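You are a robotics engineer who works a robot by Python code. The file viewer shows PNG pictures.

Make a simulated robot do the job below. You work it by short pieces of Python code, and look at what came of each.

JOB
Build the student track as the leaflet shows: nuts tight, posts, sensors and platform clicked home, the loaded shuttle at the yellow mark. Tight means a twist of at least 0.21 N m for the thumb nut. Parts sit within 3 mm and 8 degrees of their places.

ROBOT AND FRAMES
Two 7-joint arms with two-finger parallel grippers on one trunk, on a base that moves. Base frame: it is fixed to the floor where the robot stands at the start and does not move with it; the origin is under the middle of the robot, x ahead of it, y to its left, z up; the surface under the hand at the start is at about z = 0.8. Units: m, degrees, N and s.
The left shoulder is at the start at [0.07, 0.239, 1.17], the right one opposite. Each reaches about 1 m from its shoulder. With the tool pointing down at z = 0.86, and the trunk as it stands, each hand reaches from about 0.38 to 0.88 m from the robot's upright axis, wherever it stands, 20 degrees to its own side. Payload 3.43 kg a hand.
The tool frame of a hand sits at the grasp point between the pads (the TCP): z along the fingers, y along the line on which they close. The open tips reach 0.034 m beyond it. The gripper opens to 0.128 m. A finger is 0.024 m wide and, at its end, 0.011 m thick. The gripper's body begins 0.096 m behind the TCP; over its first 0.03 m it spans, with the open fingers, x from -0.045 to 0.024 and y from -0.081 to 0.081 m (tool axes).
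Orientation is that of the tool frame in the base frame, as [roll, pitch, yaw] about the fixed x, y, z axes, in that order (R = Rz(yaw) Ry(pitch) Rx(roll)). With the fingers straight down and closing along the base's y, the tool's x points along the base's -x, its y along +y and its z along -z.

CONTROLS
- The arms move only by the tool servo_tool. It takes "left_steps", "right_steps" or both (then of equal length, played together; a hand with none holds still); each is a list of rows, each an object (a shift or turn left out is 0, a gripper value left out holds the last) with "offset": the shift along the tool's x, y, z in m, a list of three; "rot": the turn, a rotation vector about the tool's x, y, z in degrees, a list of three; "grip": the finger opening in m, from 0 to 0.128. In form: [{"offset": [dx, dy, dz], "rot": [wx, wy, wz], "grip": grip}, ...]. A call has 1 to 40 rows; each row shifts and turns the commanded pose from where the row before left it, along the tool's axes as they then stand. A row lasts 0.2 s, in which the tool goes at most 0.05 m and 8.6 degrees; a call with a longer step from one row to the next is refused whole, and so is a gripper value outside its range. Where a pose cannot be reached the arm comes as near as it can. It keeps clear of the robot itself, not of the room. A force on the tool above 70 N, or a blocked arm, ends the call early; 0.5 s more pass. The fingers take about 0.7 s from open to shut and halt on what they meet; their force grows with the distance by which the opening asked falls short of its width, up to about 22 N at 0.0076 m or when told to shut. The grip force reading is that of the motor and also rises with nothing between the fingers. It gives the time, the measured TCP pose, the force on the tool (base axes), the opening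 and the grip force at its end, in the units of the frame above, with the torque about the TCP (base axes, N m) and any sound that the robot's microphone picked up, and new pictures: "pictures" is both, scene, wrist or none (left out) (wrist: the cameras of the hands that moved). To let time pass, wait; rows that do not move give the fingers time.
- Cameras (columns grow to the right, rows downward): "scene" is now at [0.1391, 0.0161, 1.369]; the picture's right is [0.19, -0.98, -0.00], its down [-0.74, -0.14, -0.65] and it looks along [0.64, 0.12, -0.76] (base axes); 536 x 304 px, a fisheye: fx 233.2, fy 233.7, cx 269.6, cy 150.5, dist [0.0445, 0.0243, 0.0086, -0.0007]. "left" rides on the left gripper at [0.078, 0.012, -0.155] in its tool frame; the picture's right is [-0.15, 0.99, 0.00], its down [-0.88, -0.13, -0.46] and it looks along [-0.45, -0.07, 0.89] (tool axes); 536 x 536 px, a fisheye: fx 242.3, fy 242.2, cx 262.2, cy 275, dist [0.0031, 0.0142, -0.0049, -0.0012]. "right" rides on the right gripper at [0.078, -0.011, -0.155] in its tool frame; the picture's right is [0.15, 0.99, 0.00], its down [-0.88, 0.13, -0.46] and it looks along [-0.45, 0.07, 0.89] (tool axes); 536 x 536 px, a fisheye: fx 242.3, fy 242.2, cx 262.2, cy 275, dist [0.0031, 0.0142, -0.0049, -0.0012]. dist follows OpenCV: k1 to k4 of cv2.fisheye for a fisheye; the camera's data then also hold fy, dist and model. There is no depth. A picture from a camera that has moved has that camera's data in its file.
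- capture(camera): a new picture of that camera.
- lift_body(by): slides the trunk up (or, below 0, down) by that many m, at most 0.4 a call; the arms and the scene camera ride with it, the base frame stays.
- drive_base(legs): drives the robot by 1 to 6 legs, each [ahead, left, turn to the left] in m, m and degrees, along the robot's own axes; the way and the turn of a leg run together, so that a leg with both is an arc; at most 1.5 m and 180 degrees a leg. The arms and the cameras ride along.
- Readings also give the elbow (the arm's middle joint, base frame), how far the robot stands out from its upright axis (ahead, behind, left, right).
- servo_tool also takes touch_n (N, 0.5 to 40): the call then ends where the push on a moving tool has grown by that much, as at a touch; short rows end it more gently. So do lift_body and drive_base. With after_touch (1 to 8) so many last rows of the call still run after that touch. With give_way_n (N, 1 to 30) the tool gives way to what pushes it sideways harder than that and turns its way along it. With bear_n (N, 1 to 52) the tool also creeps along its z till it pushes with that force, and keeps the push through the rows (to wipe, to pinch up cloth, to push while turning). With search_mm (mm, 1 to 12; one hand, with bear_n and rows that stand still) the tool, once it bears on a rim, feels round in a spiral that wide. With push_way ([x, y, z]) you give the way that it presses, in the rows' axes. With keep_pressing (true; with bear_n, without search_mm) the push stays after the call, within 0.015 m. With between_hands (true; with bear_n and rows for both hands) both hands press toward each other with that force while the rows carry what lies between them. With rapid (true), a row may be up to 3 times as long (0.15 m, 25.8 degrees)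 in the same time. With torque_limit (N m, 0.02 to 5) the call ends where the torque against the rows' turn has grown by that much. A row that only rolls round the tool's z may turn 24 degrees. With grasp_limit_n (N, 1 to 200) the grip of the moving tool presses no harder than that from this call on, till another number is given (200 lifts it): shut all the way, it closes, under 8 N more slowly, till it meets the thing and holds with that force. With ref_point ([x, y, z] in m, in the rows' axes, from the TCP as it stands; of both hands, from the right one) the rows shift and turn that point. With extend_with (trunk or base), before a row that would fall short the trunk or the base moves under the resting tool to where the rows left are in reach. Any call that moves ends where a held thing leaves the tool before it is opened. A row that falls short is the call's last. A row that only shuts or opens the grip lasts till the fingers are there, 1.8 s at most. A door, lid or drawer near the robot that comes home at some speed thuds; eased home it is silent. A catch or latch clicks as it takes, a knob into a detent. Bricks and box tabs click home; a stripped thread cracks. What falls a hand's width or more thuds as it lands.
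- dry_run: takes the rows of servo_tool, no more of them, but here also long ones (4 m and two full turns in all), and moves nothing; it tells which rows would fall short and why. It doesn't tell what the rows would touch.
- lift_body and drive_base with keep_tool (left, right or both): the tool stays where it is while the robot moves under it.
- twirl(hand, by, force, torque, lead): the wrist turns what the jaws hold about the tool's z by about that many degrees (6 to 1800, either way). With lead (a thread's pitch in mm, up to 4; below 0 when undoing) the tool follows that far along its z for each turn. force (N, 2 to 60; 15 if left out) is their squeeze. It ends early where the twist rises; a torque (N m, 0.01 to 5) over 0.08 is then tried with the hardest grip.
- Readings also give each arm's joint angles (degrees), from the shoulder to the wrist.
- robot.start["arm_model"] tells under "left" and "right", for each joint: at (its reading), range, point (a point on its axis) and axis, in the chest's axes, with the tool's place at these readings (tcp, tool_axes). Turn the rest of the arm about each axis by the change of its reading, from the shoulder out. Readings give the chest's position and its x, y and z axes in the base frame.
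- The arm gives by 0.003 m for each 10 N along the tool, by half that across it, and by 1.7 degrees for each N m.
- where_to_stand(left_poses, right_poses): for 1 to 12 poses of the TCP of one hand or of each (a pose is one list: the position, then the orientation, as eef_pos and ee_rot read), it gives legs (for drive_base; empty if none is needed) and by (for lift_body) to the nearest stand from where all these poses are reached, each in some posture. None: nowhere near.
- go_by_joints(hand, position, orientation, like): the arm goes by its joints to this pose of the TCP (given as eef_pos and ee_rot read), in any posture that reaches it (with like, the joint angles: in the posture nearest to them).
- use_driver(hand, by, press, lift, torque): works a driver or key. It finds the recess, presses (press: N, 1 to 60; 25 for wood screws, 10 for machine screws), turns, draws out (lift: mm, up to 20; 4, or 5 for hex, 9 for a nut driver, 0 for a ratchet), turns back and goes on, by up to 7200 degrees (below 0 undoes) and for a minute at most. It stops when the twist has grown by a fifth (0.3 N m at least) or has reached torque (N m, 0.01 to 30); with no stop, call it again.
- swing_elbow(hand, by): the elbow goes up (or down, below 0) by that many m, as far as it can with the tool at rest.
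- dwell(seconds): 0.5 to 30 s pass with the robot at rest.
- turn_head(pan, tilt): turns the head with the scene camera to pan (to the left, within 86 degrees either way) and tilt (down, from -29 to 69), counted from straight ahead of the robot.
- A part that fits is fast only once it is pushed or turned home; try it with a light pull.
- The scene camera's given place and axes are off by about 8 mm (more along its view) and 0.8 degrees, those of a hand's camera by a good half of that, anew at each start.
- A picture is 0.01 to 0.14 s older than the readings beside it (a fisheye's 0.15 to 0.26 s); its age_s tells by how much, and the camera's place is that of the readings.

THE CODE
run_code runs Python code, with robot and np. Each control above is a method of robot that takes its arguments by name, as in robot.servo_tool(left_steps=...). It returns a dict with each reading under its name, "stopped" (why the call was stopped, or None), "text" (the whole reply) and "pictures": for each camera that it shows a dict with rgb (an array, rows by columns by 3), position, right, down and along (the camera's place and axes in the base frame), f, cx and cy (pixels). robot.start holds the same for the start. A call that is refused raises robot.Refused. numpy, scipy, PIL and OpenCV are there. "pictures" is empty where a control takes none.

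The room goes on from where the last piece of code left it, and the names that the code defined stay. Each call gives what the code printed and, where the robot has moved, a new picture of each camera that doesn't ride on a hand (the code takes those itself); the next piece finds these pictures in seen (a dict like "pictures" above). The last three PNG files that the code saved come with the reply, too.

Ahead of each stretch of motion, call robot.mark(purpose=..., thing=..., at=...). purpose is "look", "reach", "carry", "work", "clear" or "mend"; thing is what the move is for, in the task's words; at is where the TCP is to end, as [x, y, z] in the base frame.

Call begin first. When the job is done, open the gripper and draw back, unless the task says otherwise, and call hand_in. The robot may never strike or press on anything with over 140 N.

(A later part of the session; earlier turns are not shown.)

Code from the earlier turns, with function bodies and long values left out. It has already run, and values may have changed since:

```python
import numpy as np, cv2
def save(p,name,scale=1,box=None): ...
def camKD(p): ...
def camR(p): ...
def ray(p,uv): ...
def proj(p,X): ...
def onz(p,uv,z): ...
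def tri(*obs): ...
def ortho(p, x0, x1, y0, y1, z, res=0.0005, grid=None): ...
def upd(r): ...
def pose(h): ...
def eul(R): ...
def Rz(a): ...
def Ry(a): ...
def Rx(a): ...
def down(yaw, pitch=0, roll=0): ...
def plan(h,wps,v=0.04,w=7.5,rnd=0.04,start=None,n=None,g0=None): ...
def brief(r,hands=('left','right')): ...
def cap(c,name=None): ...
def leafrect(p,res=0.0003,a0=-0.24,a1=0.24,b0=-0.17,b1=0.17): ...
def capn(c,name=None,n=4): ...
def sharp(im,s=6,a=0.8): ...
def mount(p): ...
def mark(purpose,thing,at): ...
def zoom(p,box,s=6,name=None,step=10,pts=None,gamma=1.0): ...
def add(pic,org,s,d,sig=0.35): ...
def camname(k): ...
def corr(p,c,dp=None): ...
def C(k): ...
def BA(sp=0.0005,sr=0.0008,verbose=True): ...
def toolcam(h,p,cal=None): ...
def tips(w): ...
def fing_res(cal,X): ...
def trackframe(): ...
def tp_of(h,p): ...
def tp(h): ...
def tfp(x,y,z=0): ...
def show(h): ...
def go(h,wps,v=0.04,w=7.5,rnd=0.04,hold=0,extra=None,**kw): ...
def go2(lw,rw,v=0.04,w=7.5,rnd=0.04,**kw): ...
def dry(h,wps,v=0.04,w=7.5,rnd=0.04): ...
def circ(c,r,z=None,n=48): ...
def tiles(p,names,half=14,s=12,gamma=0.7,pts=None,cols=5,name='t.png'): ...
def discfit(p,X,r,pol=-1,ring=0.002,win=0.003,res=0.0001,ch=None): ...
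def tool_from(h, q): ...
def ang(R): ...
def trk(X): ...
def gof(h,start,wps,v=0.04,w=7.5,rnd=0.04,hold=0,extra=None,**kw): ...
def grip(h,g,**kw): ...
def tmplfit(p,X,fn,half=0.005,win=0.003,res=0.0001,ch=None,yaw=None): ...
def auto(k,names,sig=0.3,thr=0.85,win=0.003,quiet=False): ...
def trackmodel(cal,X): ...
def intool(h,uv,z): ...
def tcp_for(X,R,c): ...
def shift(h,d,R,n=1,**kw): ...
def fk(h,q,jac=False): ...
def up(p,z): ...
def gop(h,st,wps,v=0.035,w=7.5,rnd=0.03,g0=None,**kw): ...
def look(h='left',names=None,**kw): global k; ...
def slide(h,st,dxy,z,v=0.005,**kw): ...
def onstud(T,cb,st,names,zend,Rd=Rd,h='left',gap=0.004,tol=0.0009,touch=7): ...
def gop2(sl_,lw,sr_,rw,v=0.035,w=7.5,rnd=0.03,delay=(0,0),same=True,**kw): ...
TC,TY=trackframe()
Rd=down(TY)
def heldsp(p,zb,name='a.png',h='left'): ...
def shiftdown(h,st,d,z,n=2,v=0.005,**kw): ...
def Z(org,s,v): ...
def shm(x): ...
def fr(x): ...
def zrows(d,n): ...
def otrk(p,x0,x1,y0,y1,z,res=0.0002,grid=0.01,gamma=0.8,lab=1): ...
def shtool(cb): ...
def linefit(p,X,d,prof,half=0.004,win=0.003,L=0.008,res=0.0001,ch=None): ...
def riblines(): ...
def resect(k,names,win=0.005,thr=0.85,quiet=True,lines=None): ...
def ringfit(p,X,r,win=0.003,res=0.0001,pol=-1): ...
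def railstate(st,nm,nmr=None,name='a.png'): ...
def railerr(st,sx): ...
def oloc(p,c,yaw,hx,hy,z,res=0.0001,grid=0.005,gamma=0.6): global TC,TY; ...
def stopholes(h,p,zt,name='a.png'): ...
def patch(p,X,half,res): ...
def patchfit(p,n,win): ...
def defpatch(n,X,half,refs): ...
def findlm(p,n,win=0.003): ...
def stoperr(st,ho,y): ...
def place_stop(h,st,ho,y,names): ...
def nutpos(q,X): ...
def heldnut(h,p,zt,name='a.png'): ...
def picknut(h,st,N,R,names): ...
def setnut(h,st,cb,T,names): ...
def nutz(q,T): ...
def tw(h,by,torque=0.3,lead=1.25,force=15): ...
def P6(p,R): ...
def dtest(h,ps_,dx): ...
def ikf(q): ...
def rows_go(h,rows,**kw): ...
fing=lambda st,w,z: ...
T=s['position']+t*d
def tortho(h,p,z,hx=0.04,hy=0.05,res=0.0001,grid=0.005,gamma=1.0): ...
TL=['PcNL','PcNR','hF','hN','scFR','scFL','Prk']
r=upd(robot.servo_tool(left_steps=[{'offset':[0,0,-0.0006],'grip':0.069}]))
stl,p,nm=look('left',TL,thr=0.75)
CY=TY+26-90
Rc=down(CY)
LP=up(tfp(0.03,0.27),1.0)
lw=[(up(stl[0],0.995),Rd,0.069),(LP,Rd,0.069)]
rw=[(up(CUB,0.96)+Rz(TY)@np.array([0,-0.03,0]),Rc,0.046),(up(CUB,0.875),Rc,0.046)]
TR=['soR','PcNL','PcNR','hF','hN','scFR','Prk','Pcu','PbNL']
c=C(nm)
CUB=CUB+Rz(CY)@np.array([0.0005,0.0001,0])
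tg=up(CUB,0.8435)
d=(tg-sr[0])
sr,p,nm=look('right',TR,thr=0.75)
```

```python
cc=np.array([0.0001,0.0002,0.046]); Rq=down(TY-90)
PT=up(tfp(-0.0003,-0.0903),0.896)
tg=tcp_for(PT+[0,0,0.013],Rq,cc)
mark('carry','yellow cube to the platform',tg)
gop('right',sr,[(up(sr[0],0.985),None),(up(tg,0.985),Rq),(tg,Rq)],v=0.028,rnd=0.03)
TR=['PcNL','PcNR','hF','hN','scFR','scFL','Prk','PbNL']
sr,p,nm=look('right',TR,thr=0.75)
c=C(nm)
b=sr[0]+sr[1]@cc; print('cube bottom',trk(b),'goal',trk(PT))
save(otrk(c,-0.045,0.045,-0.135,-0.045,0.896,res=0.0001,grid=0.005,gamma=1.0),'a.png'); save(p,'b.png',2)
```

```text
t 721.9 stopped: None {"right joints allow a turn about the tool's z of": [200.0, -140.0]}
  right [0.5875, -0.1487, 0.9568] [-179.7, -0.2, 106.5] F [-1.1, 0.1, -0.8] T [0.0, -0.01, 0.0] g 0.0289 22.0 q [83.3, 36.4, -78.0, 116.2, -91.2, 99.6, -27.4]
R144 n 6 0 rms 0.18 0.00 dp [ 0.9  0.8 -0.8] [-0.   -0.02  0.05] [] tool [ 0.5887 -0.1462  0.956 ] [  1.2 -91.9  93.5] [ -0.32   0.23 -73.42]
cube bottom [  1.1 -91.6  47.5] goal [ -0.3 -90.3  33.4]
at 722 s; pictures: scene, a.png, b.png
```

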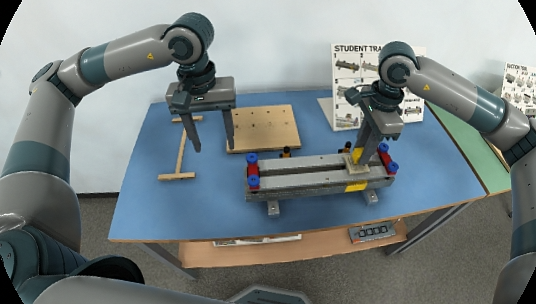

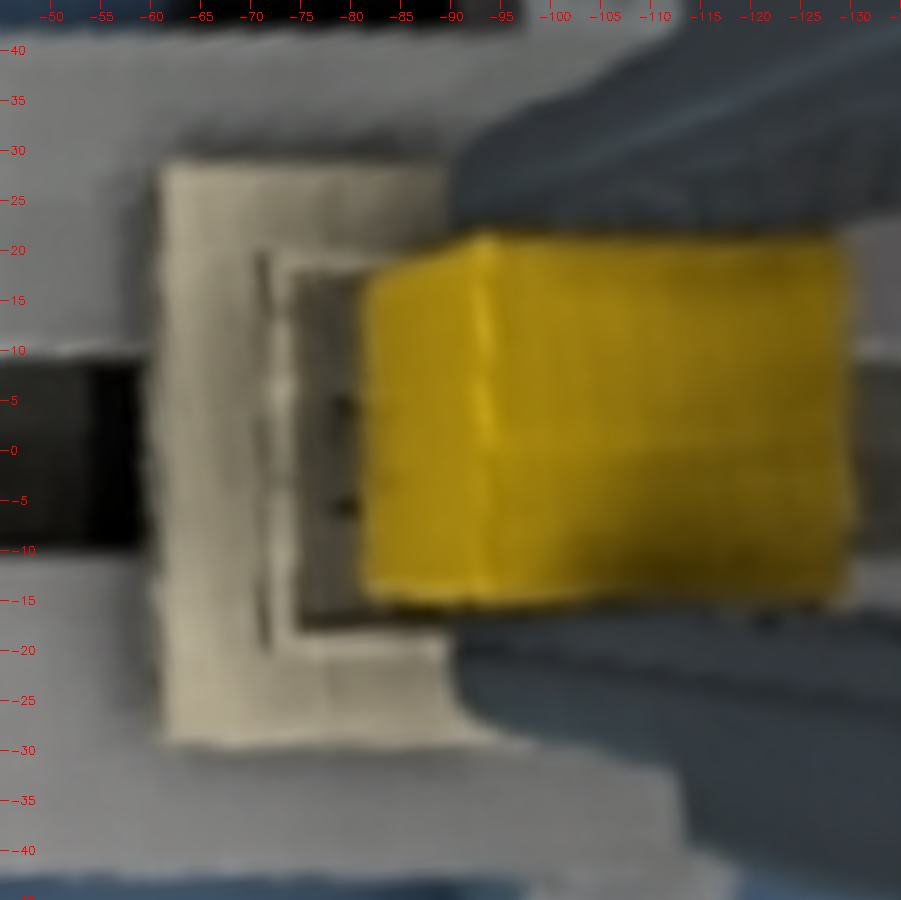

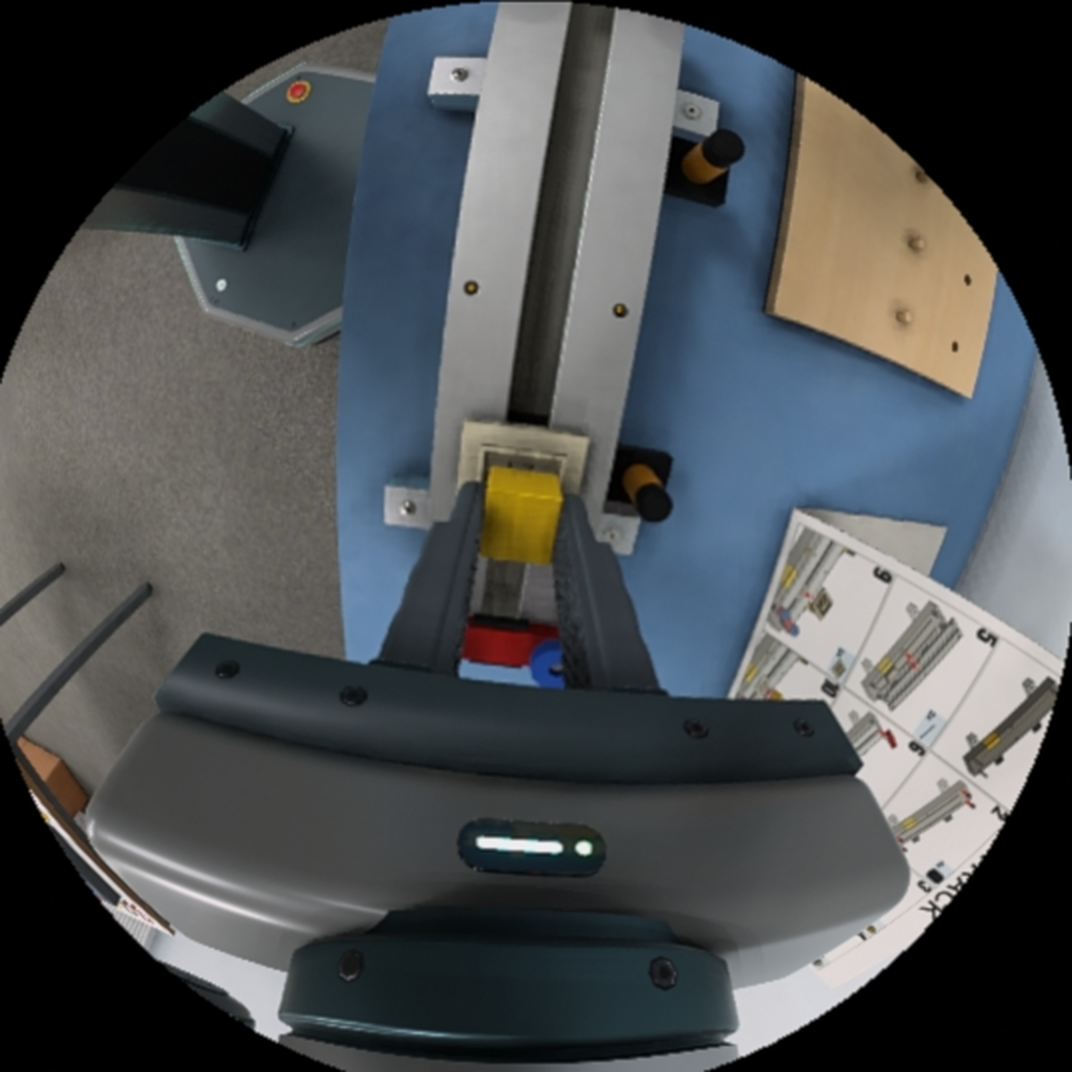

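```python
d=(PT-b)*0.7
r=shiftdown('right',sr,d,0.896+0.046-0.003,n=1,v=0.0025,touch_n=2)
sr,p,nm=look('right',TR,thr=0.75)
c=C(nm)
b=sr[0]+sr[1]@cc; print('cube bottom',trk(b),'goal',trk(PT))
save(otrk(c,-0.045,0.045,-0.135,-0.045,0.896,res=0.0001,grid=0.005,gamma=1.0),'a.png')
```

```text
t 724.2 stopped: stopped in row 9 (right hand): the force on the tool changed by as much as was asked; the commanded pose now lies on the row's line, as far along as the tool got {"right joints allow a turn about the tool's z of": [200.0, -140.0], 'stopped in row 9 (right hand)': "the force on the tool changed by as much as was asked; the commanded pose now lies on the row's line, as far along as the tool got"}
  right [0.5841, -0.1461, 0.9437] [-179.7, -0.1, 106.6] F [0.7, 0.1, -0.3] T [-0.01, 0.01, 0.0] g 0.0289 21.5 q [82.2, 36.4, -78.6, 116.6, -92.5, 98.9, -27.1]
R145 n 6 0 rms 0.25 0.00 dp [ 1.5  1.7 -1. ] [ 0.   -0.04  0.02] [('PcNR', [0.6, -0.0])] tool [ 0.586  -0.1445  0.9434] [ -0.9 -89.5  80.8] [ -0.29   0.1  -73.38]
cube bottom [ -1.  -89.3  34.8] goal [ -0.3 -90.3  33.4]
at 724 s; pictures: scene, a.png
```

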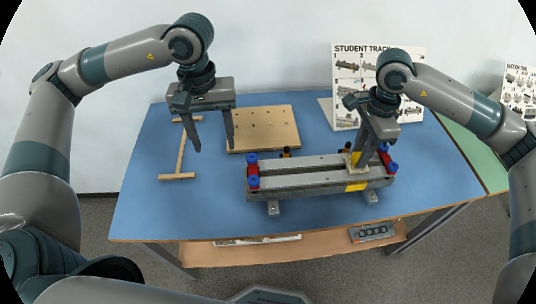

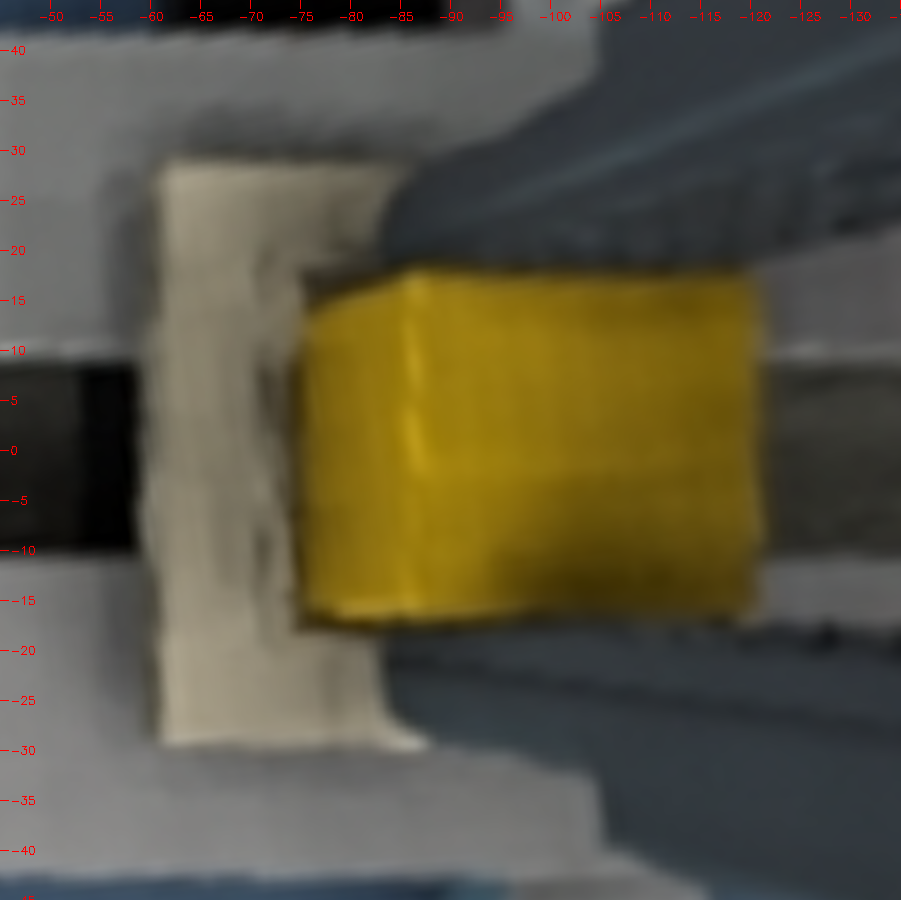

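```python
d=(PT-b)*0.75
r=shiftdown('right',sr,d,sr[0][2]-0.004,n=1,v=0.001,touch_n=2.5)
sr,p,nm=look('right',TR,thr=0.75)
c=C(nm)
b=sr[0]+sr[1]@cc; print('cube bottom',trk(b),'goal',trk(PT))
save(otrk(c,-0.045,0.045,-0.135,-0.045,0.896,res=0.0001,grid=0.005,gamma=1.0),'a.png')
```

```text
t 725.9 stopped: stopped in row 6 (right hand): the force on the tool changed by as much as was asked; the commanded pose now lies on the row's line, as far along as the tool got {"right joints allow a turn about the tool's z of": [200.0, -140.0], 'stopped in row 6 (right hand)': "the force on the tool changed by as much as was asked; the commanded pose now lies on the row's line, as far along as the tool got"}
  right [0.5855, -0.1461, 0.9447] [-179.7, -0.2, 106.6] F [0.4, 0.4, 1.2] T [-0.01, -0.01, 0.0] g 0.0289 22.9 q [82.2, 36.4, -78.5, 116.4, -92.6, 98.9, -27.3]
R146 n 6 0 rms 0.20 0.00 dp [ 0.3  2.7 -1. ] [ 0.01 -0.01  0.05] [] tool [ 0.5872 -0.145   0.9432] [  0.1 -90.3  80.6] [ -0.33   0.15 -73.39]
cube bottom [  0.1 -90.1  34.6] goal [ -0.3 -90.3  33.4]
at 726 s; pictures: scene, a.png
```

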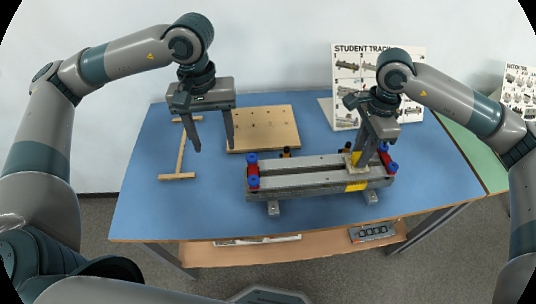

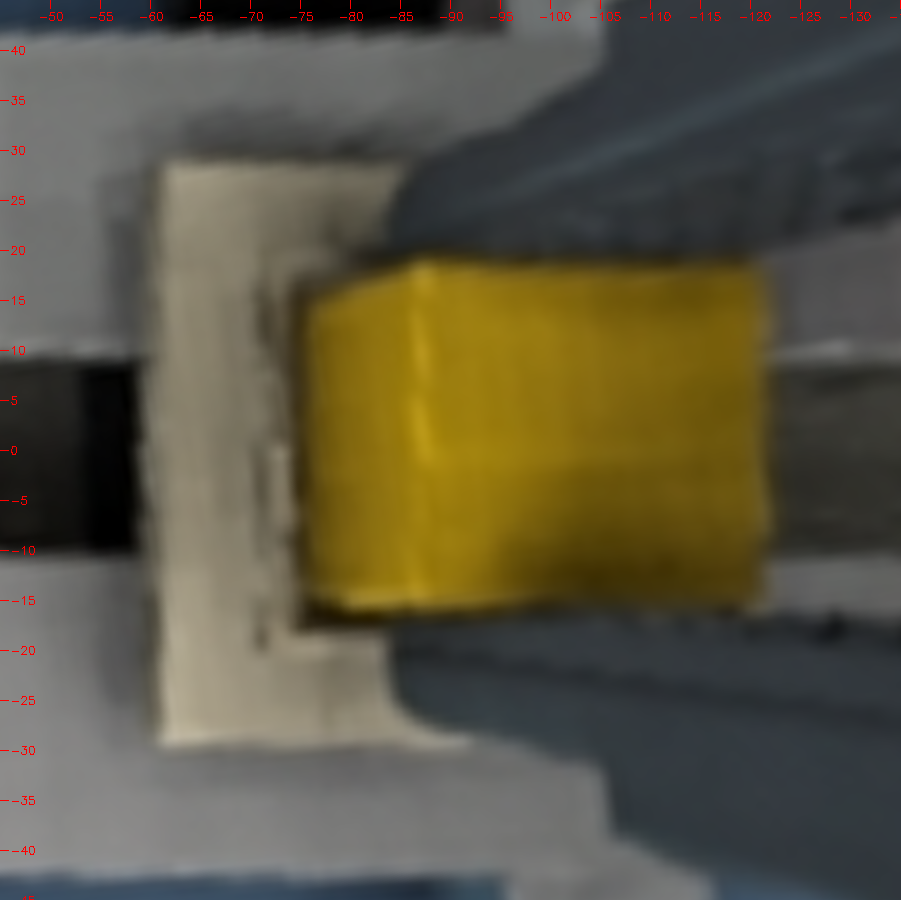

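```python
RP=up(tfp(-0.01,-0.29),1.02)
mark('clear','yellow cube',RP)
grip('right',0.046)
gop('right',sr,[(up(sr[0],1.02),Rq,0.05),(RP,Rq,0.06)],v=0.03,rnd=0.03)
sr,p,nmr=look('right',TR,thr=0.75)
stl,pl_,nml=look('left',['PcNL','PcNR','hF','hN','scFL','scFR','Prk','PbNL','hp1','hp2'],thr=0.75)
s=capn('scene','S_end')
save(p,'a.png',2); save(pl_,'b.png',2); zoom(s,(230,120,420,230),7,'c.png')
```

```text
t 726.4 stopped: None {'left_mean force': [-0.15, 0.07, 0.08], 'right_mean force': [0.01, -0.01, 0.03], "right joints allow a turn about the tool's z of": [200.0, -140.0]}
  right [0.5847, -0.1454, 0.9446] [-180.0, 0.0, 106.5] F [-0.6, 0.4, 0.1] T [0.03, -0.01, 0.01] g 0.0461 0.1 q [82.2, 36.4, -78.5, 116.8, -92.9, 98.8, -27.0]
t 730.2 stopped: None {"right joints allow a turn about the tool's z of": [230.0, -110.0]}
  right [0.634, -0.3391, 1.0223] [179.7, -0.1, 106.5] F [-0.6, -0.2, 0.2] T [-0.03, 0.0, -0.03] g 0.06 0.0 q [89.9, 55.3, -76.4, 106.0, -86.5, 102.6, -55.5]
R147 n 2 0 rms 0.08 0.00 dp [1.4 0.9 0.2] [ 0.01 -0.02  0.  ] [] tool [ 0.6349 -0.338   1.0217] [  -9.6 -288.9  159.1] [  0.21   0.15 -73.45]
L148 n 6 0 rms 0.18 0.00 dp [-0.6  0.4 -1.7] [-0.01  0.02  0.01] [] tool [0.5134 0.209  0.9992] [ 30.9 270.  136.6] [-0.17 -0.11 16.64]
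at 730 s; pictures: scene, a.png, b.png, c.png
```

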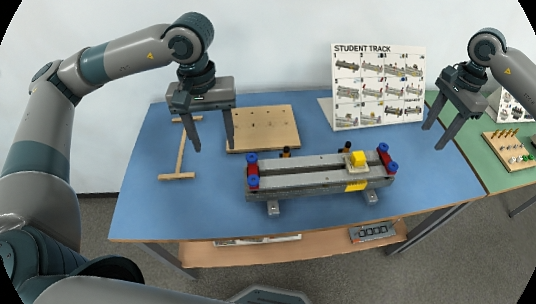

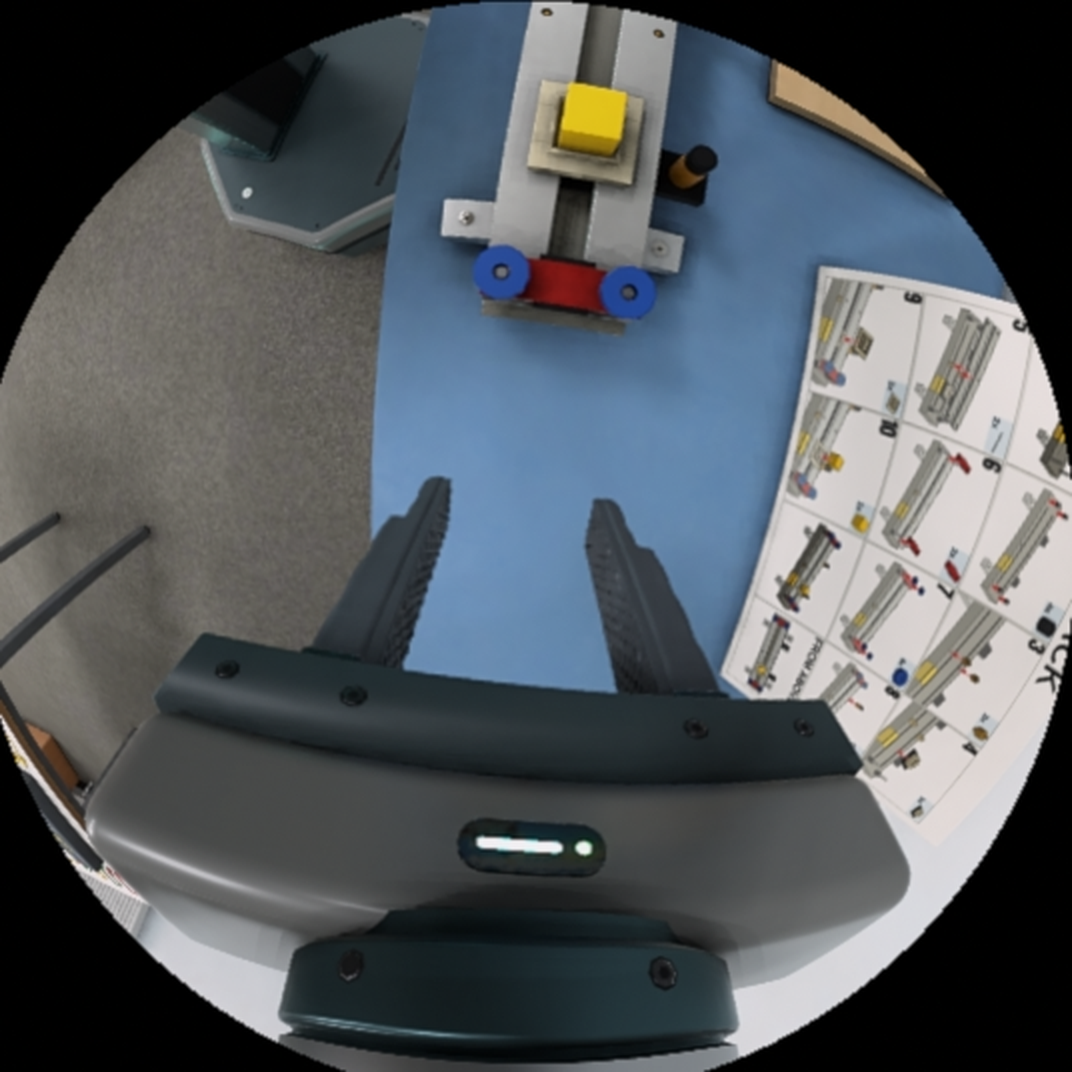

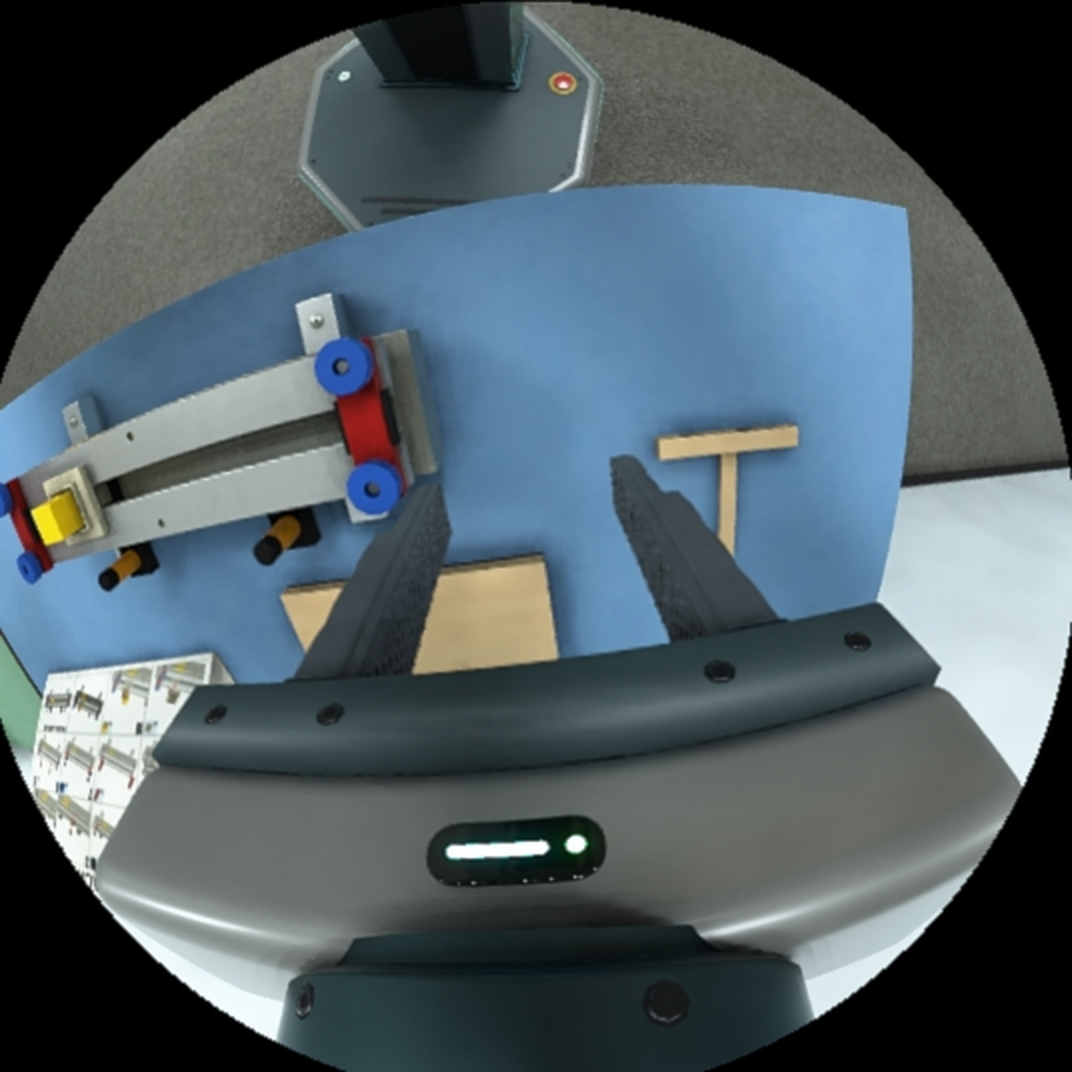

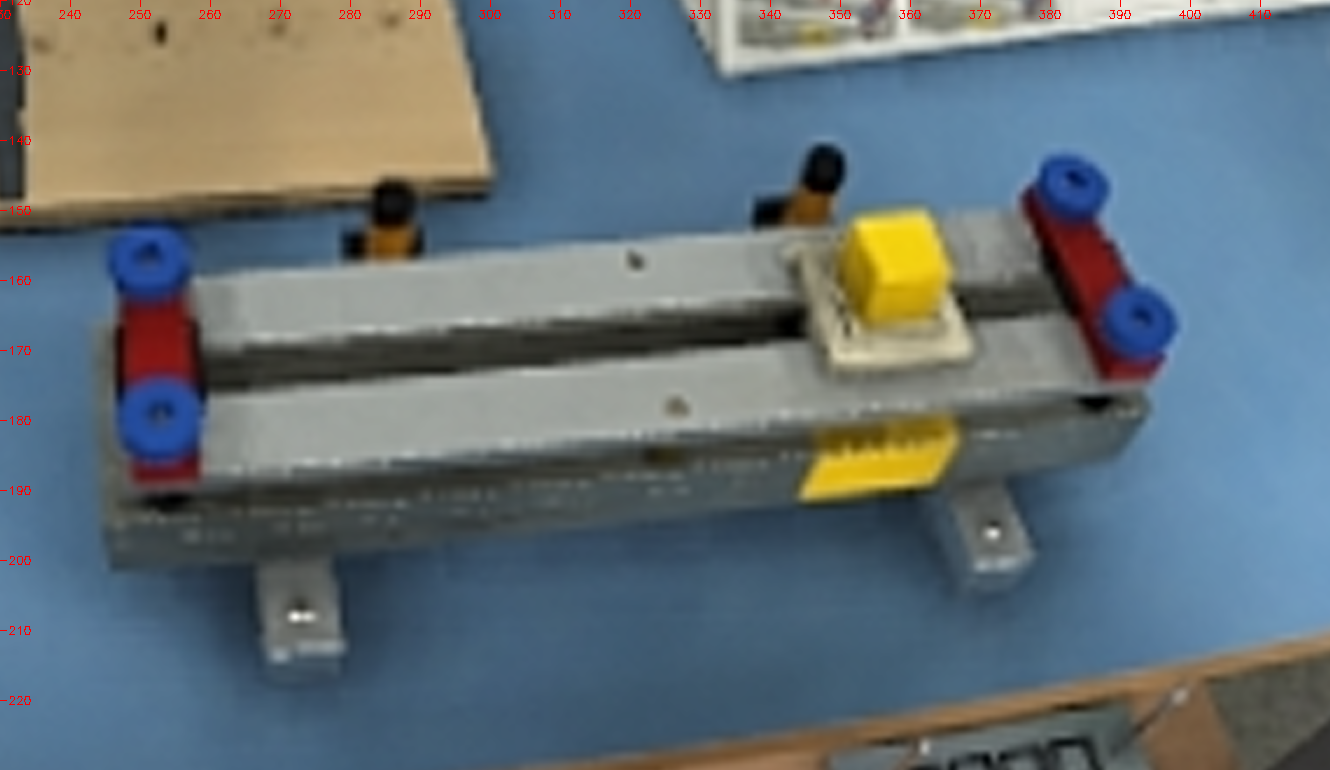

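```python
c=C(nmr)
a=otrk(c,-0.04,0.04,-0.13,-0.05,0.8965,res=0.000125,grid=0.005,gamma=1.0)
b_=otrk(c,-0.04,0.04,-0.13,-0.05,0.9265,res=0.000125,grid=0.005,gamma=1.0)
save(np.hstack([a,b_]),'a.png')
# leaflet rectified
B0=tfp(0.214,-0.1098); B0[2]=0.7975; B1=tfp(0.230,-0.356); B1[2]=0.7975
ex=(B1-B0)/np.linalg.norm(B1-B0); ev=(T-B0); ev-=ex*(ev@ex); ev/=np.linalg.norm(ev)
us=np.arange(-0.01,0.38,0.00028); vs=np.arange(0.22,-0.01,-0.00028)
G=B0+us[None,:,None]*ex+vs[:,None,None]*ev; uv=proj(c,G).astype(np.float32)
save(cv2.remap(p['rgb'],uv[...,0],uv[...,1],cv2.INTER_CUBIC),'b.png')
```

```text
at 730 s; pictures: a.png, b.png
```

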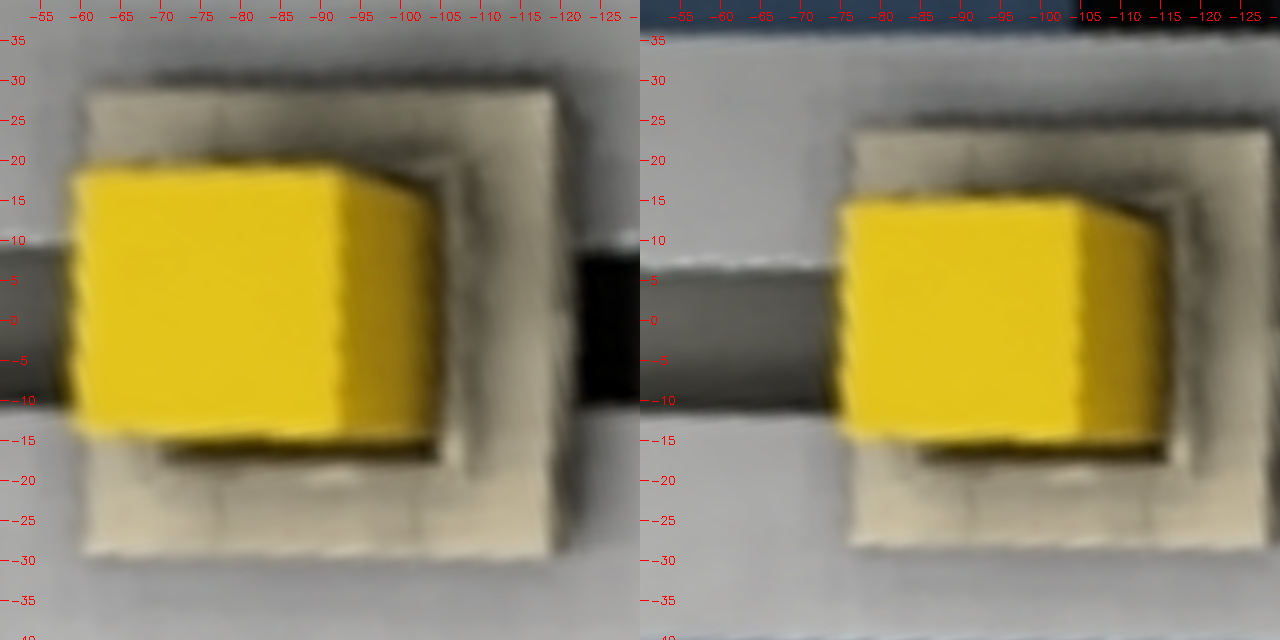

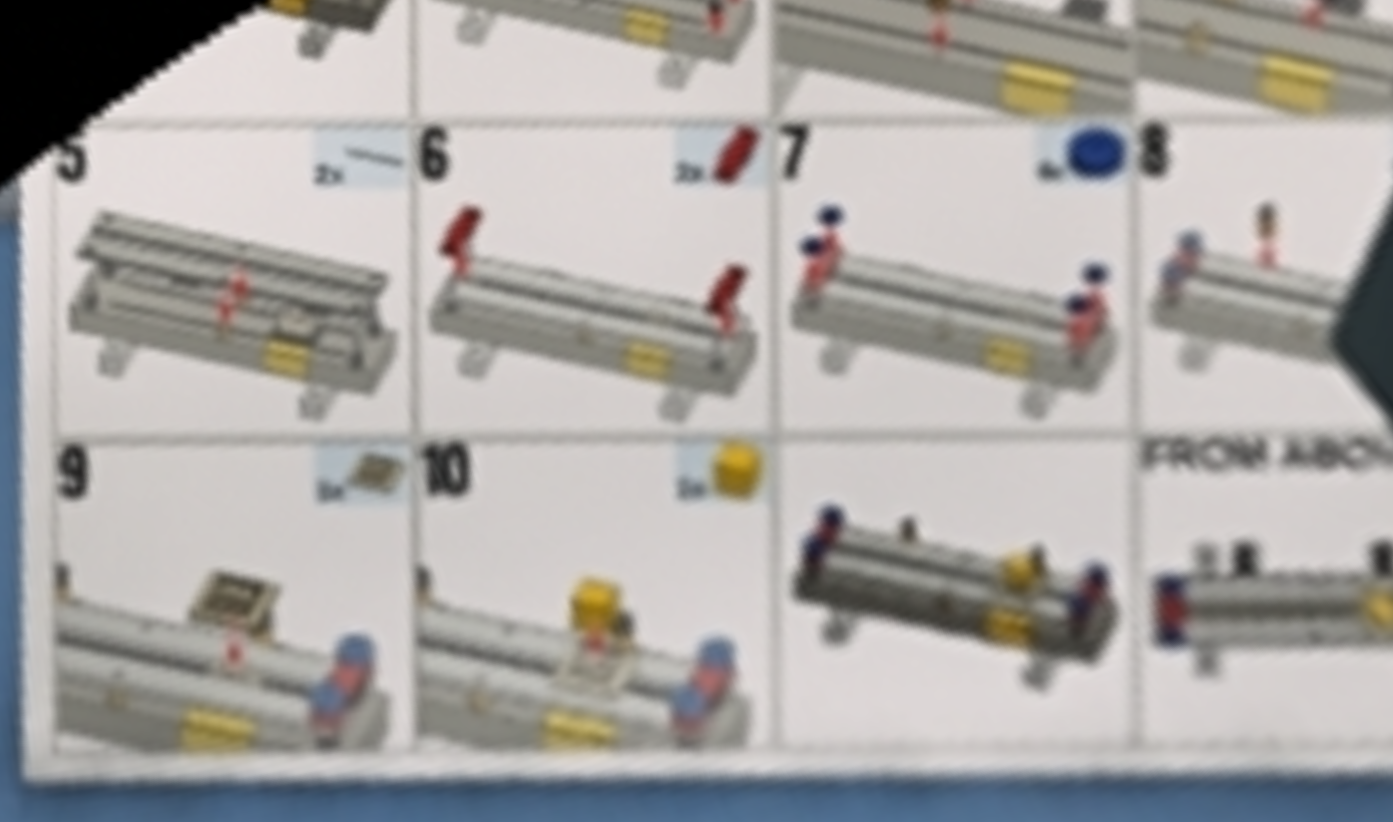

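Request:
hand_in()

```text
Handed in.
```

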